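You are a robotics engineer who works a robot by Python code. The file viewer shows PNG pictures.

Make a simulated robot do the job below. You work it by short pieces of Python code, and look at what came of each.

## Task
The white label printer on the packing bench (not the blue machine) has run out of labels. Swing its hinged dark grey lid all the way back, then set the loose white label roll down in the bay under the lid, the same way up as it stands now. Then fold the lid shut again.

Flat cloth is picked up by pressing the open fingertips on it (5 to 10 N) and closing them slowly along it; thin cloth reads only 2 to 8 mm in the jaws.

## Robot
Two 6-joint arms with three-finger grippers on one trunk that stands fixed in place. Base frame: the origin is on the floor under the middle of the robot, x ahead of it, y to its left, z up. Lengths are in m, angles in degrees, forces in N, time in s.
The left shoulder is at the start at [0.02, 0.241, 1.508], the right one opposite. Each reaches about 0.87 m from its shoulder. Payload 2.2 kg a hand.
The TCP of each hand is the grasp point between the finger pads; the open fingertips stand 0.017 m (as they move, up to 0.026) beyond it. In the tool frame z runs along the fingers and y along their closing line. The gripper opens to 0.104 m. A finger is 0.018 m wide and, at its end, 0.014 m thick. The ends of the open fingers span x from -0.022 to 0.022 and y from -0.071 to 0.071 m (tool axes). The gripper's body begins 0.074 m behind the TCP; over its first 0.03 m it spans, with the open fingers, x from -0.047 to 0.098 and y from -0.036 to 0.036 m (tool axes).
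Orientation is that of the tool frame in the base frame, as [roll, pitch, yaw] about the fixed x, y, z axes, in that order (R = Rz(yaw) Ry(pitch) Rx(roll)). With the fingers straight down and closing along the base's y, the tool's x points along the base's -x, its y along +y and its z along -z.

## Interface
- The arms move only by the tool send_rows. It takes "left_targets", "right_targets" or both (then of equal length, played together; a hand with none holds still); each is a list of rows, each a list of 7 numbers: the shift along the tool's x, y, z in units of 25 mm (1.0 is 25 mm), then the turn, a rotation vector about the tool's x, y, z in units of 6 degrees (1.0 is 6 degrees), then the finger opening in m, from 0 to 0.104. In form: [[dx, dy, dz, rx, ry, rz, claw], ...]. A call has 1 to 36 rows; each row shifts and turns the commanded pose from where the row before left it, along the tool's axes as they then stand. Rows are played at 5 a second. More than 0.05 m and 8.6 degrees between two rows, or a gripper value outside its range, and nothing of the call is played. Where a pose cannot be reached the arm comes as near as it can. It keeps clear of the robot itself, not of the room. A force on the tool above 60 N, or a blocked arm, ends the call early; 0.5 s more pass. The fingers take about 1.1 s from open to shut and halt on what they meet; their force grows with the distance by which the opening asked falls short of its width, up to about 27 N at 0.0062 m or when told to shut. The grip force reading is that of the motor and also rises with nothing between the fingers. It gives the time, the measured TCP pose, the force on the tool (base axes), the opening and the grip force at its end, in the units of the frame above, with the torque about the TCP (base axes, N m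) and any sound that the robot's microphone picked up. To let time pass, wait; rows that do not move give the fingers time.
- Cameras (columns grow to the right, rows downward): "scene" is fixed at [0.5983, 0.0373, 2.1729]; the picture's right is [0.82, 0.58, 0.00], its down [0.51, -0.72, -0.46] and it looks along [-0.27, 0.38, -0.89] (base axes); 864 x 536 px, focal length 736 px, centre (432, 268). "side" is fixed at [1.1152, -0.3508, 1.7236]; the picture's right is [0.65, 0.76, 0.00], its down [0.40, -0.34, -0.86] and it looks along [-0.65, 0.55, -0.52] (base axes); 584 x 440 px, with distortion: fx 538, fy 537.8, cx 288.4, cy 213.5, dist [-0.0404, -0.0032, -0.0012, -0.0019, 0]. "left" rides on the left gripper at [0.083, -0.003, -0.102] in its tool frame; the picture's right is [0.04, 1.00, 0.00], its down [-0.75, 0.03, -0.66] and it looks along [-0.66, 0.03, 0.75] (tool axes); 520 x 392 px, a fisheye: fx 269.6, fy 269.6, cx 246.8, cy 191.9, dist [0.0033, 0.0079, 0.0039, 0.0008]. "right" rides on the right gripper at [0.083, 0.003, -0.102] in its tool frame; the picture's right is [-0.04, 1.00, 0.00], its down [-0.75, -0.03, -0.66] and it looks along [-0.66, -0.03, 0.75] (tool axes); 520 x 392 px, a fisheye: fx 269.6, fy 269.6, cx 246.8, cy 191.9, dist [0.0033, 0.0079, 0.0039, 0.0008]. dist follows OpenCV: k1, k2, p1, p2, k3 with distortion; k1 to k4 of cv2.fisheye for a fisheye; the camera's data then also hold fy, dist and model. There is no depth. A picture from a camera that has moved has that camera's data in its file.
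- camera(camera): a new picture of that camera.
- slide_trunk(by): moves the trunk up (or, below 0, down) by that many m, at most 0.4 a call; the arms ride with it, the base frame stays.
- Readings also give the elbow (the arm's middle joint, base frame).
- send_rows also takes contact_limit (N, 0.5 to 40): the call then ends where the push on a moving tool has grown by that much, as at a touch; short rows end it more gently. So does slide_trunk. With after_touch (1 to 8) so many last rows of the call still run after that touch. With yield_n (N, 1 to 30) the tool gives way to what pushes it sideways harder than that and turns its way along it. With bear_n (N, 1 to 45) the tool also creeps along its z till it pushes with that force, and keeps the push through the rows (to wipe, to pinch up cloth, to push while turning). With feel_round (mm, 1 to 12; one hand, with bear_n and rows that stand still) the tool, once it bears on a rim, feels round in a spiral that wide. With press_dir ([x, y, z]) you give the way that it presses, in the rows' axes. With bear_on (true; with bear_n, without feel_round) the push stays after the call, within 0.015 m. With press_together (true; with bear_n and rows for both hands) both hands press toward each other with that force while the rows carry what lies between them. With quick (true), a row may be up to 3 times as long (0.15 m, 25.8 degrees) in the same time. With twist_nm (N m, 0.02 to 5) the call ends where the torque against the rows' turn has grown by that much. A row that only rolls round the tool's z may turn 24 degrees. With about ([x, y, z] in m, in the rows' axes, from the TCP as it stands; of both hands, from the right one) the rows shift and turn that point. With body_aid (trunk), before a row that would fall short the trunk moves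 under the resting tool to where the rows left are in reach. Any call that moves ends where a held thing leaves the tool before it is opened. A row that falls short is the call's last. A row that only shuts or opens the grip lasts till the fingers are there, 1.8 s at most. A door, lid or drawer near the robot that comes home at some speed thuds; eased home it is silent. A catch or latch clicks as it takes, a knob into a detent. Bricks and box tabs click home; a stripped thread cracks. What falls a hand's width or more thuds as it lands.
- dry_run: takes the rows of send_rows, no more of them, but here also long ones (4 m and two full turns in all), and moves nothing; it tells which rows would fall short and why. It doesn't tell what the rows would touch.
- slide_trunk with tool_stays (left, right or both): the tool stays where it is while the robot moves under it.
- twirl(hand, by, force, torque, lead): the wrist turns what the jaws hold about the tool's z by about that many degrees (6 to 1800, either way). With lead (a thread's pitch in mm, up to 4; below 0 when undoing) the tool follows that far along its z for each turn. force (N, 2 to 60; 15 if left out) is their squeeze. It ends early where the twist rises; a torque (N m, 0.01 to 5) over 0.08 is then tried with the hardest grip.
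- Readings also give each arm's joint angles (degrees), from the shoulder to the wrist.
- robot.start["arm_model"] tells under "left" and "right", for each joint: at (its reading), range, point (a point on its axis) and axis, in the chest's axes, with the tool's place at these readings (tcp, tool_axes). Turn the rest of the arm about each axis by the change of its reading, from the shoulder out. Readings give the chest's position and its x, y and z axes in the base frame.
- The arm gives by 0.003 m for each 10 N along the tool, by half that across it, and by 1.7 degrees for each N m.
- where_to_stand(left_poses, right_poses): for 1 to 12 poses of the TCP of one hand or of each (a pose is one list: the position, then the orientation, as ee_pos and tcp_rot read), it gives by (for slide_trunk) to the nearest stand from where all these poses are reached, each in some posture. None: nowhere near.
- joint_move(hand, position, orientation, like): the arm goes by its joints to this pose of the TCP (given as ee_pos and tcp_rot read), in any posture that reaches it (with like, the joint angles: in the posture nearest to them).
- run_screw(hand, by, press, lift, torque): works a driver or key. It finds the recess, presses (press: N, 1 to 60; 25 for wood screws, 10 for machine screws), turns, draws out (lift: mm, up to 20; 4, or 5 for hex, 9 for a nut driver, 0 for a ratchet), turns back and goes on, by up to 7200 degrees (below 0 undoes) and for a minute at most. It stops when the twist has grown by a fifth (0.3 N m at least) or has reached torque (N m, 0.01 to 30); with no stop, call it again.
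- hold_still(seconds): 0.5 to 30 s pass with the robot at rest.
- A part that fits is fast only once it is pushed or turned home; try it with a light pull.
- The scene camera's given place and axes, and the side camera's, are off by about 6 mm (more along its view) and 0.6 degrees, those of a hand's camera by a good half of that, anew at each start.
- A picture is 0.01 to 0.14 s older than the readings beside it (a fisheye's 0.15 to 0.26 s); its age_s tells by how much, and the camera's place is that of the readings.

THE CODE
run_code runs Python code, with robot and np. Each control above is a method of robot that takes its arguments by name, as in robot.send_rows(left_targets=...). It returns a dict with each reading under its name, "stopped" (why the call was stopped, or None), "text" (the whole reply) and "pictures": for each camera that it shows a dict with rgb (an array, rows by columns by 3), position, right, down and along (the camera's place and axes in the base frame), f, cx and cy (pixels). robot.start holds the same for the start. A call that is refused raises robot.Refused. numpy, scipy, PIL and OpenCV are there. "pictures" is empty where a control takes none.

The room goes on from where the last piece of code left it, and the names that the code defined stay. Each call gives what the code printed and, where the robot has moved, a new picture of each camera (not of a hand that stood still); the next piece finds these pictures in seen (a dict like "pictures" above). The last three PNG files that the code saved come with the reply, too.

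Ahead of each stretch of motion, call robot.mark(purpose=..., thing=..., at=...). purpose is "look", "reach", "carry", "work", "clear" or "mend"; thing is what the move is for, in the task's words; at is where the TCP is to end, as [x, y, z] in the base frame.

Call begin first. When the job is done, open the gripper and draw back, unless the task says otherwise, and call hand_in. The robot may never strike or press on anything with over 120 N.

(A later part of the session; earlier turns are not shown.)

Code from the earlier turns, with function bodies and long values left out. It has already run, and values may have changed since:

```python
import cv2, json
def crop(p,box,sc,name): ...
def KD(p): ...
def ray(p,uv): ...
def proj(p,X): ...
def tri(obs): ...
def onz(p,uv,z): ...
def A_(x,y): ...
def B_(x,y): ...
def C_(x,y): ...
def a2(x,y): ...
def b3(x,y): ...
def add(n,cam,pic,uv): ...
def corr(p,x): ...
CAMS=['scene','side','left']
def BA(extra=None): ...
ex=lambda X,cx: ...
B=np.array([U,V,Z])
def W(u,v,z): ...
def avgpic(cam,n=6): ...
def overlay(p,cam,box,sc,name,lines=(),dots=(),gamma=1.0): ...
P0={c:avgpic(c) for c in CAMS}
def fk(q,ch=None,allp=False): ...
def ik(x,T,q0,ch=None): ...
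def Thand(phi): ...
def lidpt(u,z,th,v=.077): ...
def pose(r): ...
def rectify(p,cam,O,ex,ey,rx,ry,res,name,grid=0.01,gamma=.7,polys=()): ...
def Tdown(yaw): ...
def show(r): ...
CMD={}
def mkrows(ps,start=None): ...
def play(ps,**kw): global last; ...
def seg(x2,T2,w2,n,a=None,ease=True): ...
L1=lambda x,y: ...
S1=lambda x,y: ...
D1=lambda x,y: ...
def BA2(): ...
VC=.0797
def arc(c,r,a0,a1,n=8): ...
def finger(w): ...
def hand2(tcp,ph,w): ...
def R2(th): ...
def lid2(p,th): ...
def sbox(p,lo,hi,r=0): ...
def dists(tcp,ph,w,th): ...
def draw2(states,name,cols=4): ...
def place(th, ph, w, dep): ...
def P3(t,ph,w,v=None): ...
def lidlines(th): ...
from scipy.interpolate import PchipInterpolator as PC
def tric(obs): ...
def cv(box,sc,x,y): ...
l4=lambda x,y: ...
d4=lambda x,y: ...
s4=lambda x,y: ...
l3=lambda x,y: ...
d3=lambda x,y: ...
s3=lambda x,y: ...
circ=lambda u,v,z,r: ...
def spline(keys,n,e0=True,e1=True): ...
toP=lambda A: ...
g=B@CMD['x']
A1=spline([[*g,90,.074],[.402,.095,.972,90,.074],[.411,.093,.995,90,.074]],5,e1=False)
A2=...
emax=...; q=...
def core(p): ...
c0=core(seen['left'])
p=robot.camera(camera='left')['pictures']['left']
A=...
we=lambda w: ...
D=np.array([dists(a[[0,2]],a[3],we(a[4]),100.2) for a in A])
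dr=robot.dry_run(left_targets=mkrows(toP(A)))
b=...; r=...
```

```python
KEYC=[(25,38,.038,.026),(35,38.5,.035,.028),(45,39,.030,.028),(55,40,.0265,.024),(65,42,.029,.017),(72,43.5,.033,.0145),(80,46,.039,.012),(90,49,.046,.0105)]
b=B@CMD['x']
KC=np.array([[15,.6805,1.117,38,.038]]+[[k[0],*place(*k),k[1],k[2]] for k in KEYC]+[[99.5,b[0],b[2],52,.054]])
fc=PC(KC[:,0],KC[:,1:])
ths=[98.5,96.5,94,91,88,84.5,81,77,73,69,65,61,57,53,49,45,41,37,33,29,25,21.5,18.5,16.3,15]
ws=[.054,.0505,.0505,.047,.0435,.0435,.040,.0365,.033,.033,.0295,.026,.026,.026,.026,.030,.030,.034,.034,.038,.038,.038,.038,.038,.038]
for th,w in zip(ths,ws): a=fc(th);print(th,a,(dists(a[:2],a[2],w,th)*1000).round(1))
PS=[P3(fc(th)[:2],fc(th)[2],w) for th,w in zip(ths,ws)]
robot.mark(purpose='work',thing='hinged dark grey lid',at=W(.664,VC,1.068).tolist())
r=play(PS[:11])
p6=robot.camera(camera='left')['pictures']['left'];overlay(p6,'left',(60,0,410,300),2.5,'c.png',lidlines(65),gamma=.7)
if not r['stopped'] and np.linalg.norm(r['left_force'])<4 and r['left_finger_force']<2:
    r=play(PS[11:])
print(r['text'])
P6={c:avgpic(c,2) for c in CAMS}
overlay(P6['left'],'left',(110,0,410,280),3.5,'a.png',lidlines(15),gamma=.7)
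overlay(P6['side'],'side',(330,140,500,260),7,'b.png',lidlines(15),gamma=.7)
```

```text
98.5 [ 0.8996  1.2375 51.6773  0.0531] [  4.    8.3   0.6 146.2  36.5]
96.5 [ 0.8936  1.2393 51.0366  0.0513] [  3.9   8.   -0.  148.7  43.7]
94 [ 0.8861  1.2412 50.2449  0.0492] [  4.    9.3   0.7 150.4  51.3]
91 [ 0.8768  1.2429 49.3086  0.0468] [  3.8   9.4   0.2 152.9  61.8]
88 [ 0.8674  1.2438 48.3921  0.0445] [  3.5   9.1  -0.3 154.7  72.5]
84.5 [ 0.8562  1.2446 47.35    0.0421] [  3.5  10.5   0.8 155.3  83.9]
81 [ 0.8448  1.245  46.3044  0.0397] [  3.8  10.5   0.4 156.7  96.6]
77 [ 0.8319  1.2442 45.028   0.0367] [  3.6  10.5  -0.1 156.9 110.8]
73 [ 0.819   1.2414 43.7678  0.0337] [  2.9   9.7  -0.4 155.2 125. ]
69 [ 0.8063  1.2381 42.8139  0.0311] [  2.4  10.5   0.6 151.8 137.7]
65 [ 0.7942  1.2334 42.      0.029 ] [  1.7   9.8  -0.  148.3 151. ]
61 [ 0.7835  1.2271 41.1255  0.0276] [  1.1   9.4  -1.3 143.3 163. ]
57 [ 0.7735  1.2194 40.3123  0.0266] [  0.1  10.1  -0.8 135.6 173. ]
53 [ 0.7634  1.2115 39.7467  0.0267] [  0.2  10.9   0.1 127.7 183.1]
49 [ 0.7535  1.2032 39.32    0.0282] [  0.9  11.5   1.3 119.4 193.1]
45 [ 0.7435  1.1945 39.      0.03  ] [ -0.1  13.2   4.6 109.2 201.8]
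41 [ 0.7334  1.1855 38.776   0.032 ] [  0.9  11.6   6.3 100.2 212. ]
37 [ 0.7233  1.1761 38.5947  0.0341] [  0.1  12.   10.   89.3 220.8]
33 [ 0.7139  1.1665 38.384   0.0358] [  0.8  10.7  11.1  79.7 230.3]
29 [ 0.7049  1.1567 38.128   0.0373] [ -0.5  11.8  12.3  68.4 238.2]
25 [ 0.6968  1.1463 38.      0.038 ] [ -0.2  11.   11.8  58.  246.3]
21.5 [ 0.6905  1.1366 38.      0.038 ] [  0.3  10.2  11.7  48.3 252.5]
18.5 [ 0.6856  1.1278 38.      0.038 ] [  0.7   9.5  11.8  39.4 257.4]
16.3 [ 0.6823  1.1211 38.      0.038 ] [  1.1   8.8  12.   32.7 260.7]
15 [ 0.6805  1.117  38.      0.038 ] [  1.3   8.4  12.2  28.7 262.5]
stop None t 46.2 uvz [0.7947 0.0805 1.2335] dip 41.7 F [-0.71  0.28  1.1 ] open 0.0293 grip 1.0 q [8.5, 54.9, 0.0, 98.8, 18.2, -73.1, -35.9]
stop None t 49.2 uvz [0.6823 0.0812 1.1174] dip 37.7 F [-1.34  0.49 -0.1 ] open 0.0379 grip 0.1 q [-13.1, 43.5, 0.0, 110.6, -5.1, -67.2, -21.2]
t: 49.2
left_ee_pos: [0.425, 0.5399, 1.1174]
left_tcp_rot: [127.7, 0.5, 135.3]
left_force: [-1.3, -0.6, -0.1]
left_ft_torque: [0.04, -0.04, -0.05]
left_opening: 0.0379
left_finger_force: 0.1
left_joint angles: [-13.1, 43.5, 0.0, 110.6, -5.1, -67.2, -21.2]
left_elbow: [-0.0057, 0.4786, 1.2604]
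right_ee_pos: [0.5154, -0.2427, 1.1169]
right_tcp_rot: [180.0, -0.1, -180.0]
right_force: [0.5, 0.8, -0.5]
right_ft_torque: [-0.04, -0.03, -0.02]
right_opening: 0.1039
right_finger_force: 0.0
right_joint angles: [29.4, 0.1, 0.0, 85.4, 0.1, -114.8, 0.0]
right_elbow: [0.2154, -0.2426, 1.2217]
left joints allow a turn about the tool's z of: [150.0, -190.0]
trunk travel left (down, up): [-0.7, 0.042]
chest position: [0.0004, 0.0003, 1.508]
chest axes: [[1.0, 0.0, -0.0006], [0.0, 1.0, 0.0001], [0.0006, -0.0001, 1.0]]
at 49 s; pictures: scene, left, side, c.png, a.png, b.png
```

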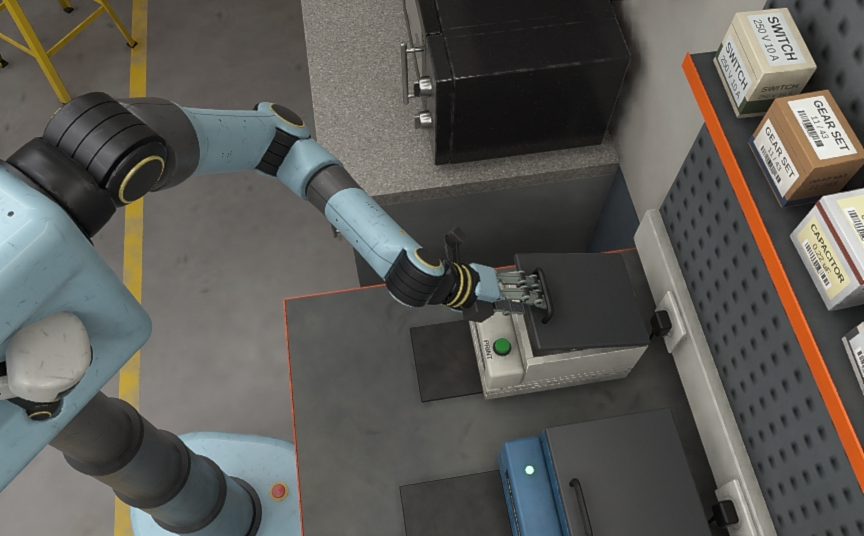

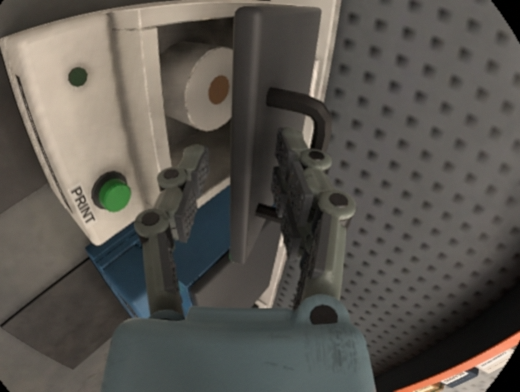

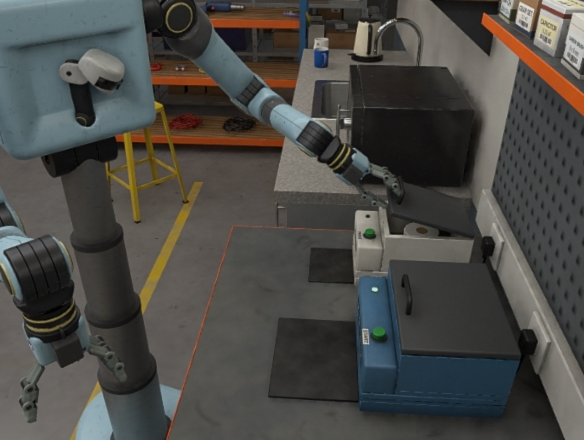

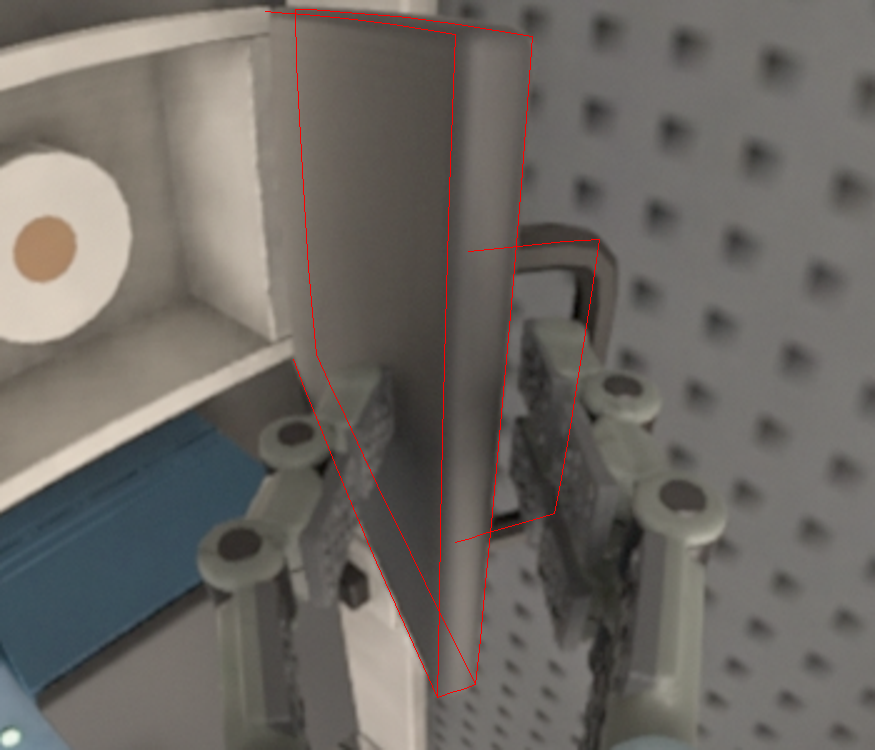

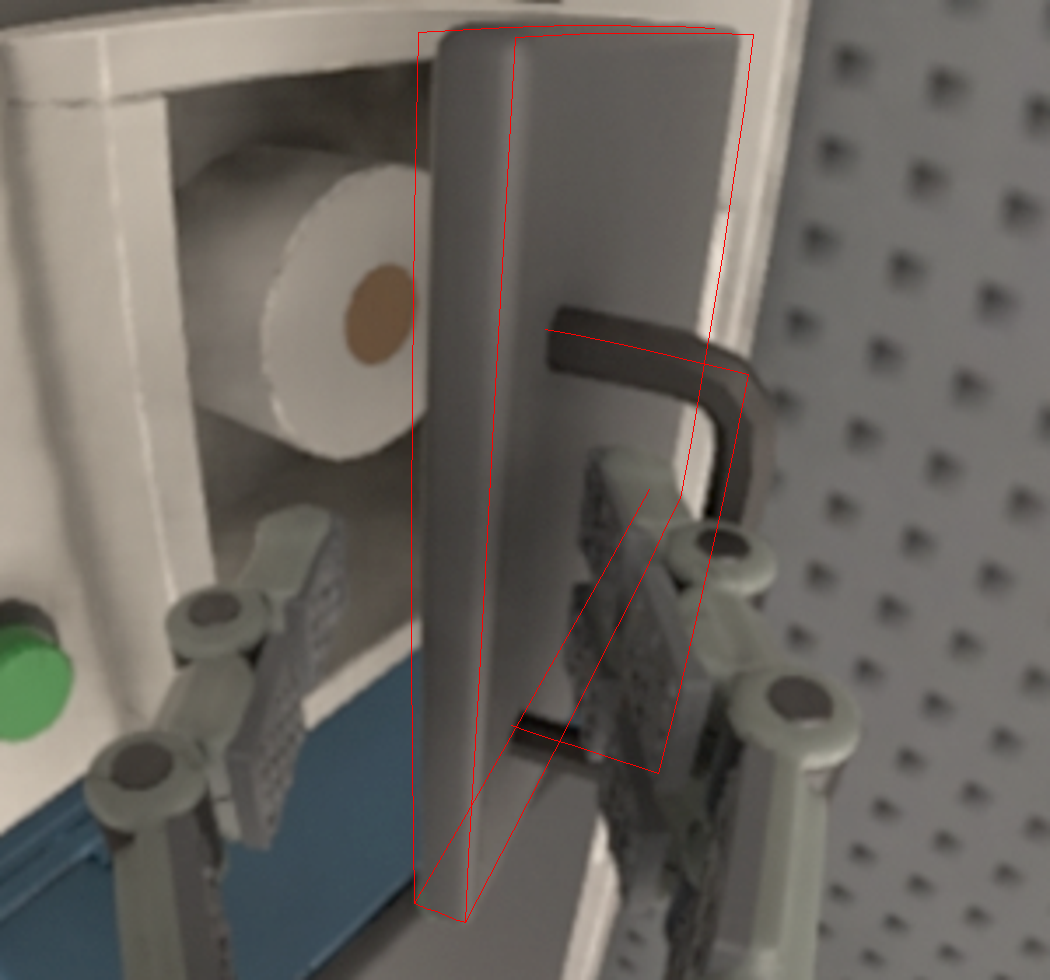

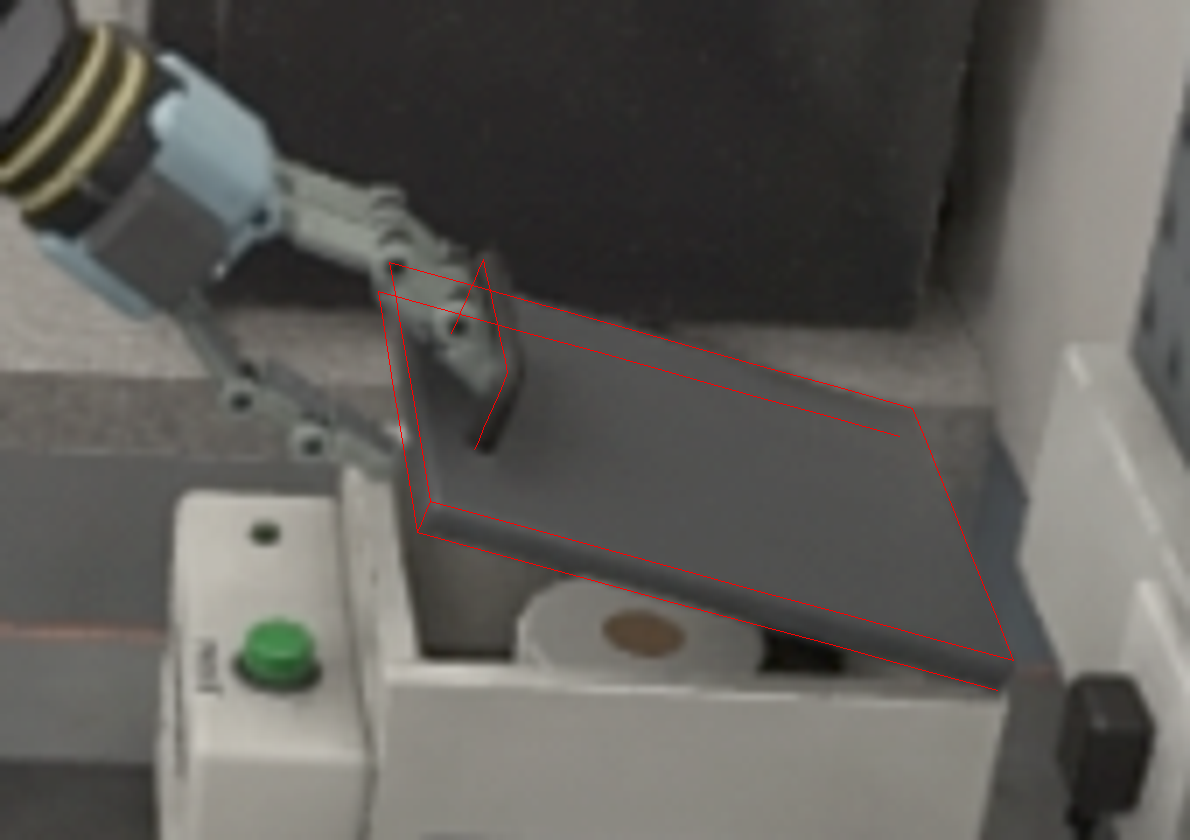

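```python
way=np.array([(.6775,1.1098),(.6743,1.1025),(.6715,1.095),(.6688,1.0875),(.6668,1.0813),(.6659,1.0767),(.6652,1.0725),(.665,1.070),(.6648,1.0675)])-[.0007,0]
robot.mark(purpose='work',thing='hinged dark grey lid',at=W(.664,VC,1.0675).tolist())
r=play([P3(t,38,.038) for t in way],contact_limit=7);print(r['text'])
P7={c:avgpic(c,4) for c in CAMS}
overlay(P7['left'],'left',(130,0,390,280),3.5,'a.png',lidlines(0),gamma=.7)
crop(np.concatenate([P0['side']['rgb'][185:260,340:500],P7['side']['rgb'][185:260,340:500]]),(0,0,160,150),7,'b.png')
```

```text
stop None t 52.1 uvz [0.6673 0.0797 1.068 ] dip 37.8 F [ 1.06  0.07 -0.6 ] open 0.0383 grip 0.1 q [-14.3, 35.8, 0.0, 105.8, -12.3, -61.3, -22.1]
t: 52.1
left_ee_pos: [0.4155, 0.5282, 1.068]
left_tcp_rot: [127.8, 0.6, 135.3]
left_force: [0.7, 0.8, -0.6]
left_ft_torque: [-0.02, -0.01, 0.01]
left_opening: 0.0383
left_finger_force: 0.1
left_joint angles: [-14.3, 35.8, 0.0, 105.8, -12.3, -61.3, -22.1]
left_elbow: [-0.0197, 0.4429, 1.229]
right_ee_pos: [0.5157, -0.2424, 1.1168]
right_tcp_rot: [180.0, -0.1, -180.0]
right_force: [0.9, 0.1, 0.6]
right_ft_torque: [0.02, -0.01, -0.01]
right_opening: 0.1039
right_finger_force: 0.0
right_joint angles: [29.4, 0.1, 0.0, 85.4, 0.1, -114.8, 0.0]
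right_elbow: [0.2154, -0.2426, 1.2217]
left joints allow a turn about the tool's z of: [150.0, -190.0]
trunk travel left (down, up): [-0.7, 0.042]
chest position: [0.0008, 0.0007, 1.508]
chest axes: [[1.0, 0.0, -0.0008], [0.0, 1.0, -0.0002], [0.0008, 0.0002, 1.0]]
at 52 s; pictures: scene, left, side, a.png, b.png
```

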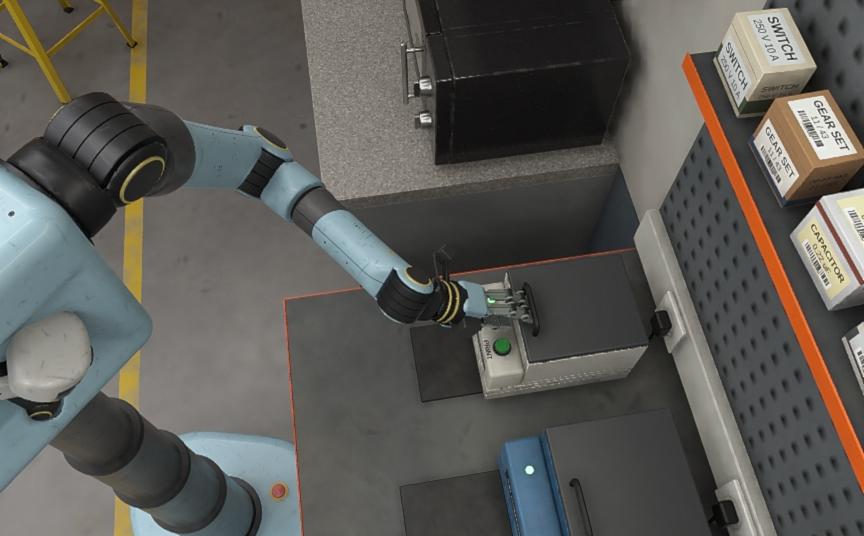

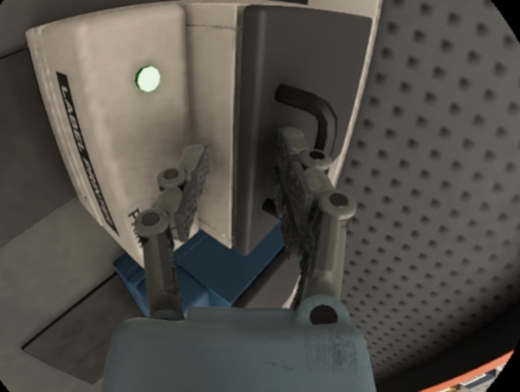

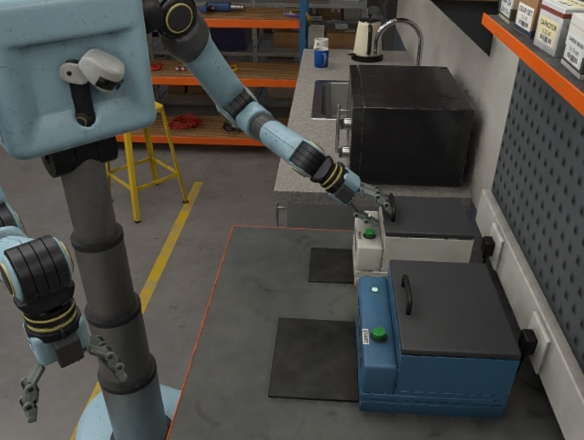

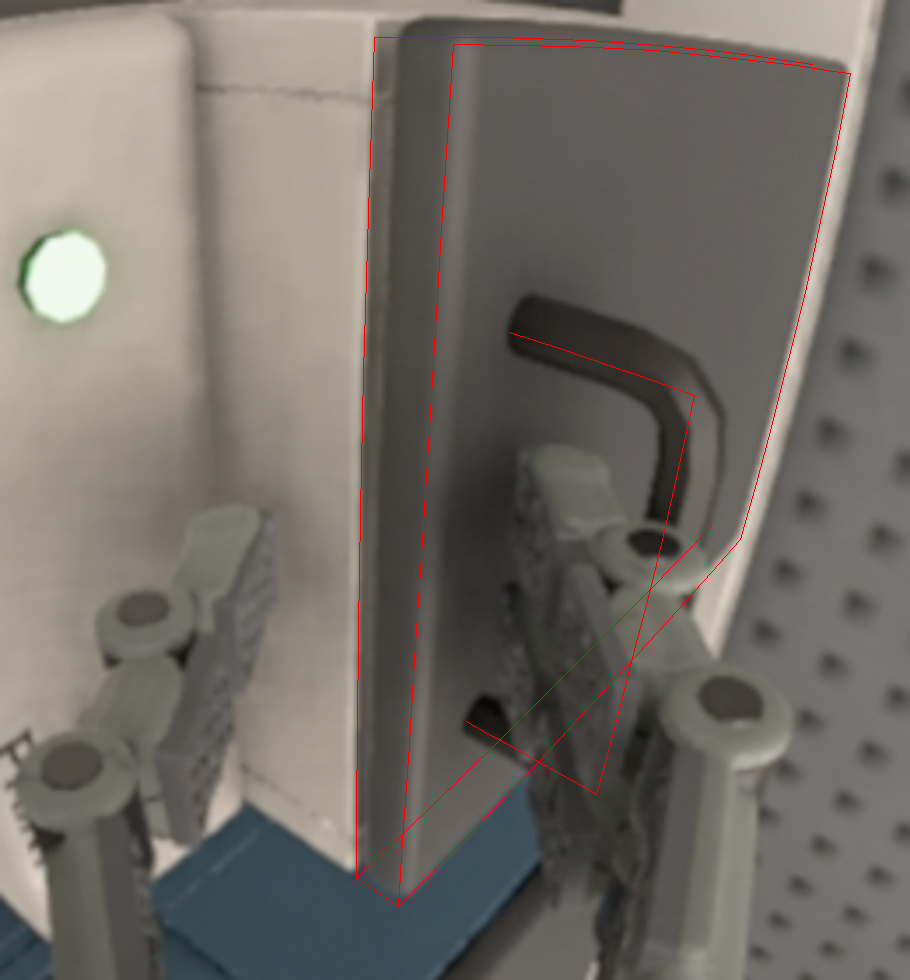

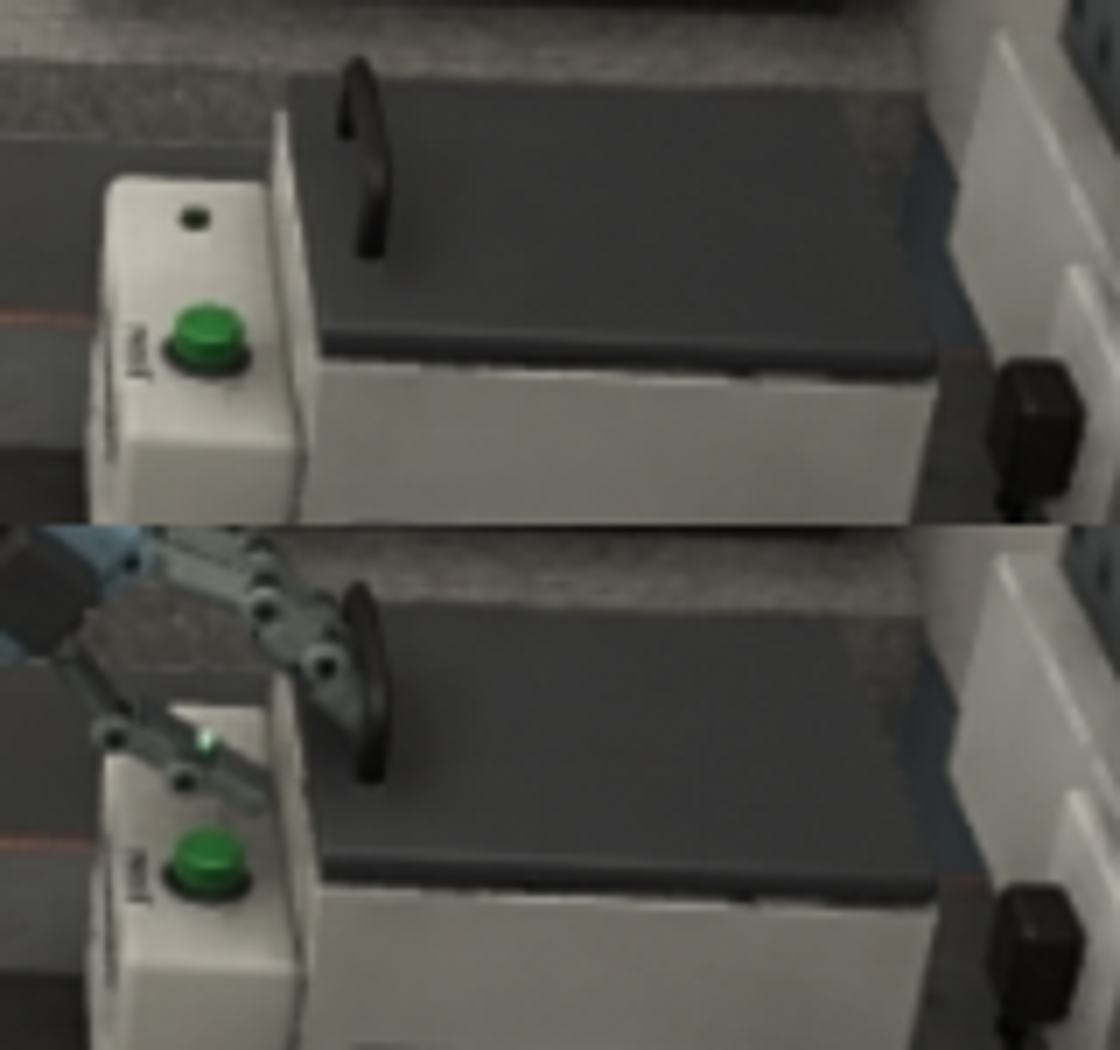

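```python
way=[(.661,1.0692,.038),(.655,1.0725,.038),(.645,1.079,.038),(.632,1.090,.040),(.617,1.104,.055),(.602,1.119,.072),(.589,1.132,.089),(.580,1.141,.104),(.576,1.145,.104)]
for a in way: print((dists(a[:2],38,we(a[2]),0)*1000).round(1))
robot.mark(purpose='clear',thing='hinged dark grey lid',at=W(.576,VC,1.145).tolist())
r=play([P3(a[:2],38,a[2]) for a in way]);print(r['text'])
P8={c:avgpic(c,4) for c in CAMS}
crop(np.concatenate([P0['side']['rgb'][185:260,340:500],P8['side']['rgb'][185:260,340:500]]),(0,0,160,150),6,'b.png')
```

```text
[  5.8   5.7  17.4   9.9 282. ]
[  6.9   9.   20.1  13.2 288. ]
[ 12.2  16.4  27.5  19.7 298. ]
[ 24.6  32.4  40.8  29.9 310.5]
[ 42.4  54.8  60.7  39.2 321.3]
[ 63.8  80.6  84.1  55.  331.1]
[ 85.3 105.1 106.5  73.2 339.9]
[103.1 124.5 124.4  87.1 346.2]
[108.7 129.7 129.   92.8 350.2]
stop None t 54.4 uvz [0.5774 0.0795 1.146 ] dip 37.8 F [-0.21 -0.07  0.  ] open 0.1038 grip 0.2 q [-25.0, 40.9, 0.0, 130.5, -12.5, -79.0, -17.5]
t: 54.4
left_ee_pos: [0.3521, 0.4645, 1.146]
left_tcp_rot: [127.8, 0.3, 135.1]
left_force: [-0.1, -0.2, 0.0]
left_ft_torque: [-0.02, -0.04, -0.01]
left_opening: 0.1038
left_finger_force: 0.2
left_joint angles: [-25.0, 40.9, 0.0, 130.5, -12.5, -79.0, -17.5]
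left_elbow: [-0.0606, 0.4668, 1.2615]
right_ee_pos: [0.5156, -0.2425, 1.1169]
right_tcp_rot: [180.0, -0.1, -180.0]
right_force: [0.5, 0.5, -0.2]
right_ft_torque: [0.0, 0.03, 0.01]
right_opening: 0.1039
right_finger_force: 0.1
right_joint angles: [29.4, 0.1, 0.0, 85.4, 0.1, -114.8, 0.0]
right_elbow: [0.2154, -0.2426, 1.2217]
left joints allow a turn about the tool's z of: [150.0, -190.0]
trunk travel left (down, up): [-0.7, 0.042]
chest position: [0.0007, 0.0006, 1.508]
chest axes: [[1.0, 0.0, -0.0007], [0.0, 1.0, -0.0001], [0.0007, 0.0001, 1.0]]
at 54 s; pictures: scene, left, side, b.png
```

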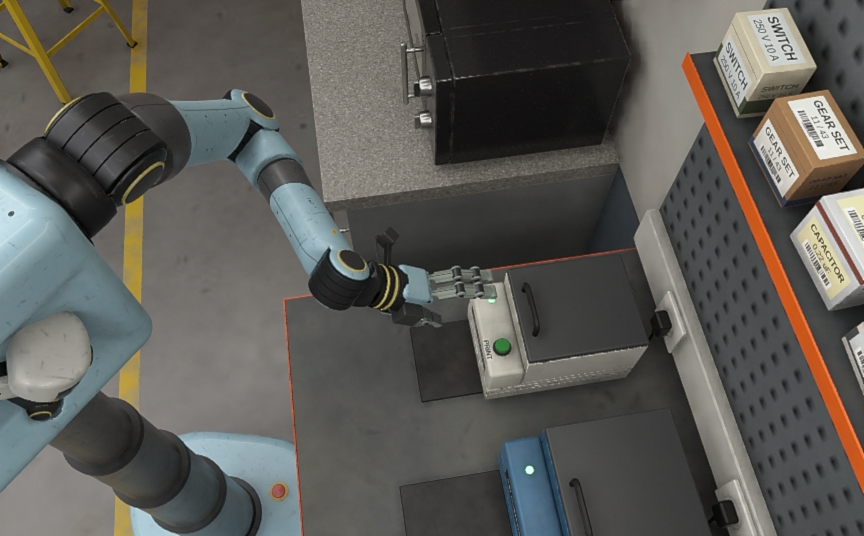

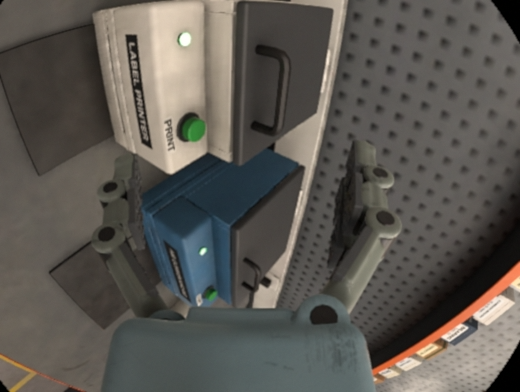

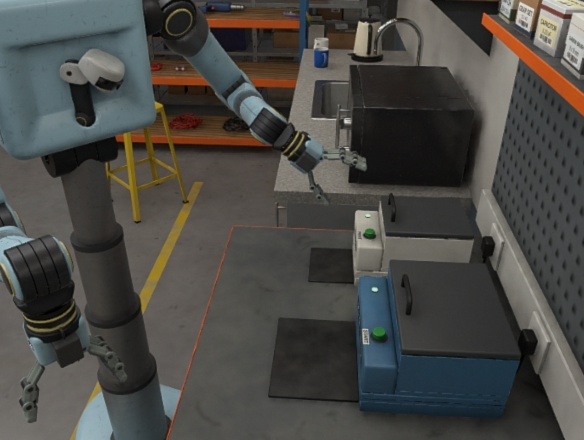

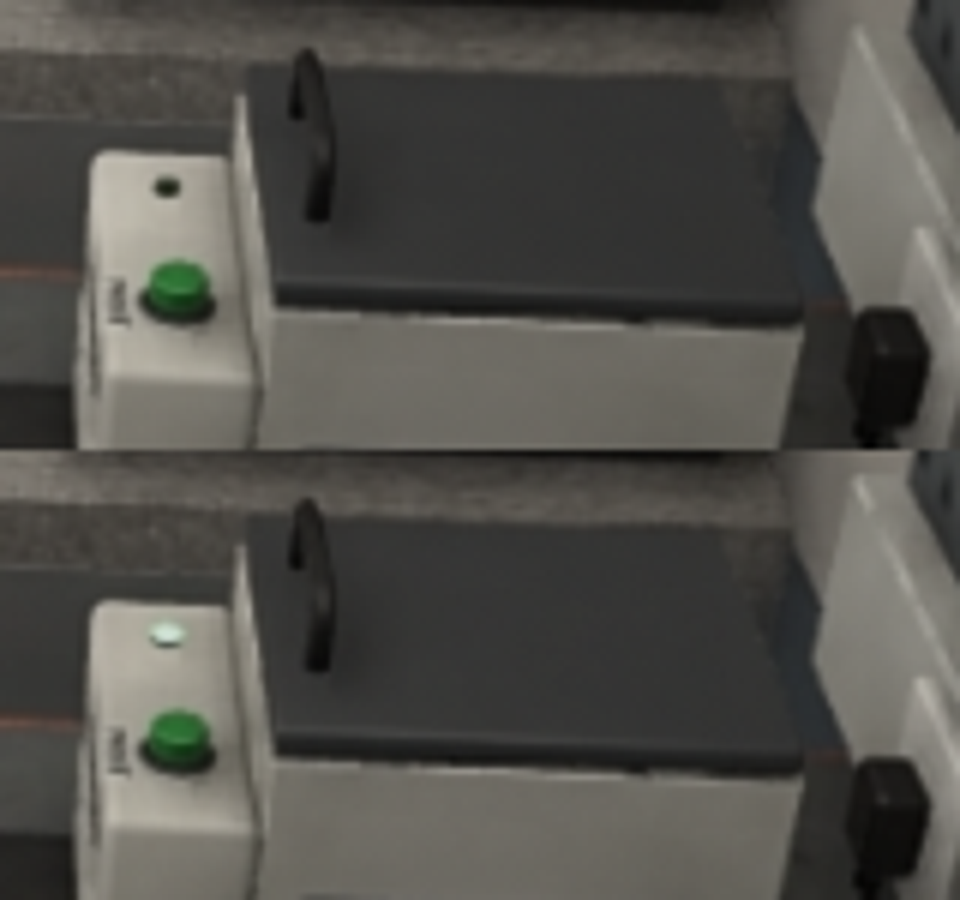

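Request:
hand_in()

```text
Handed in.
```

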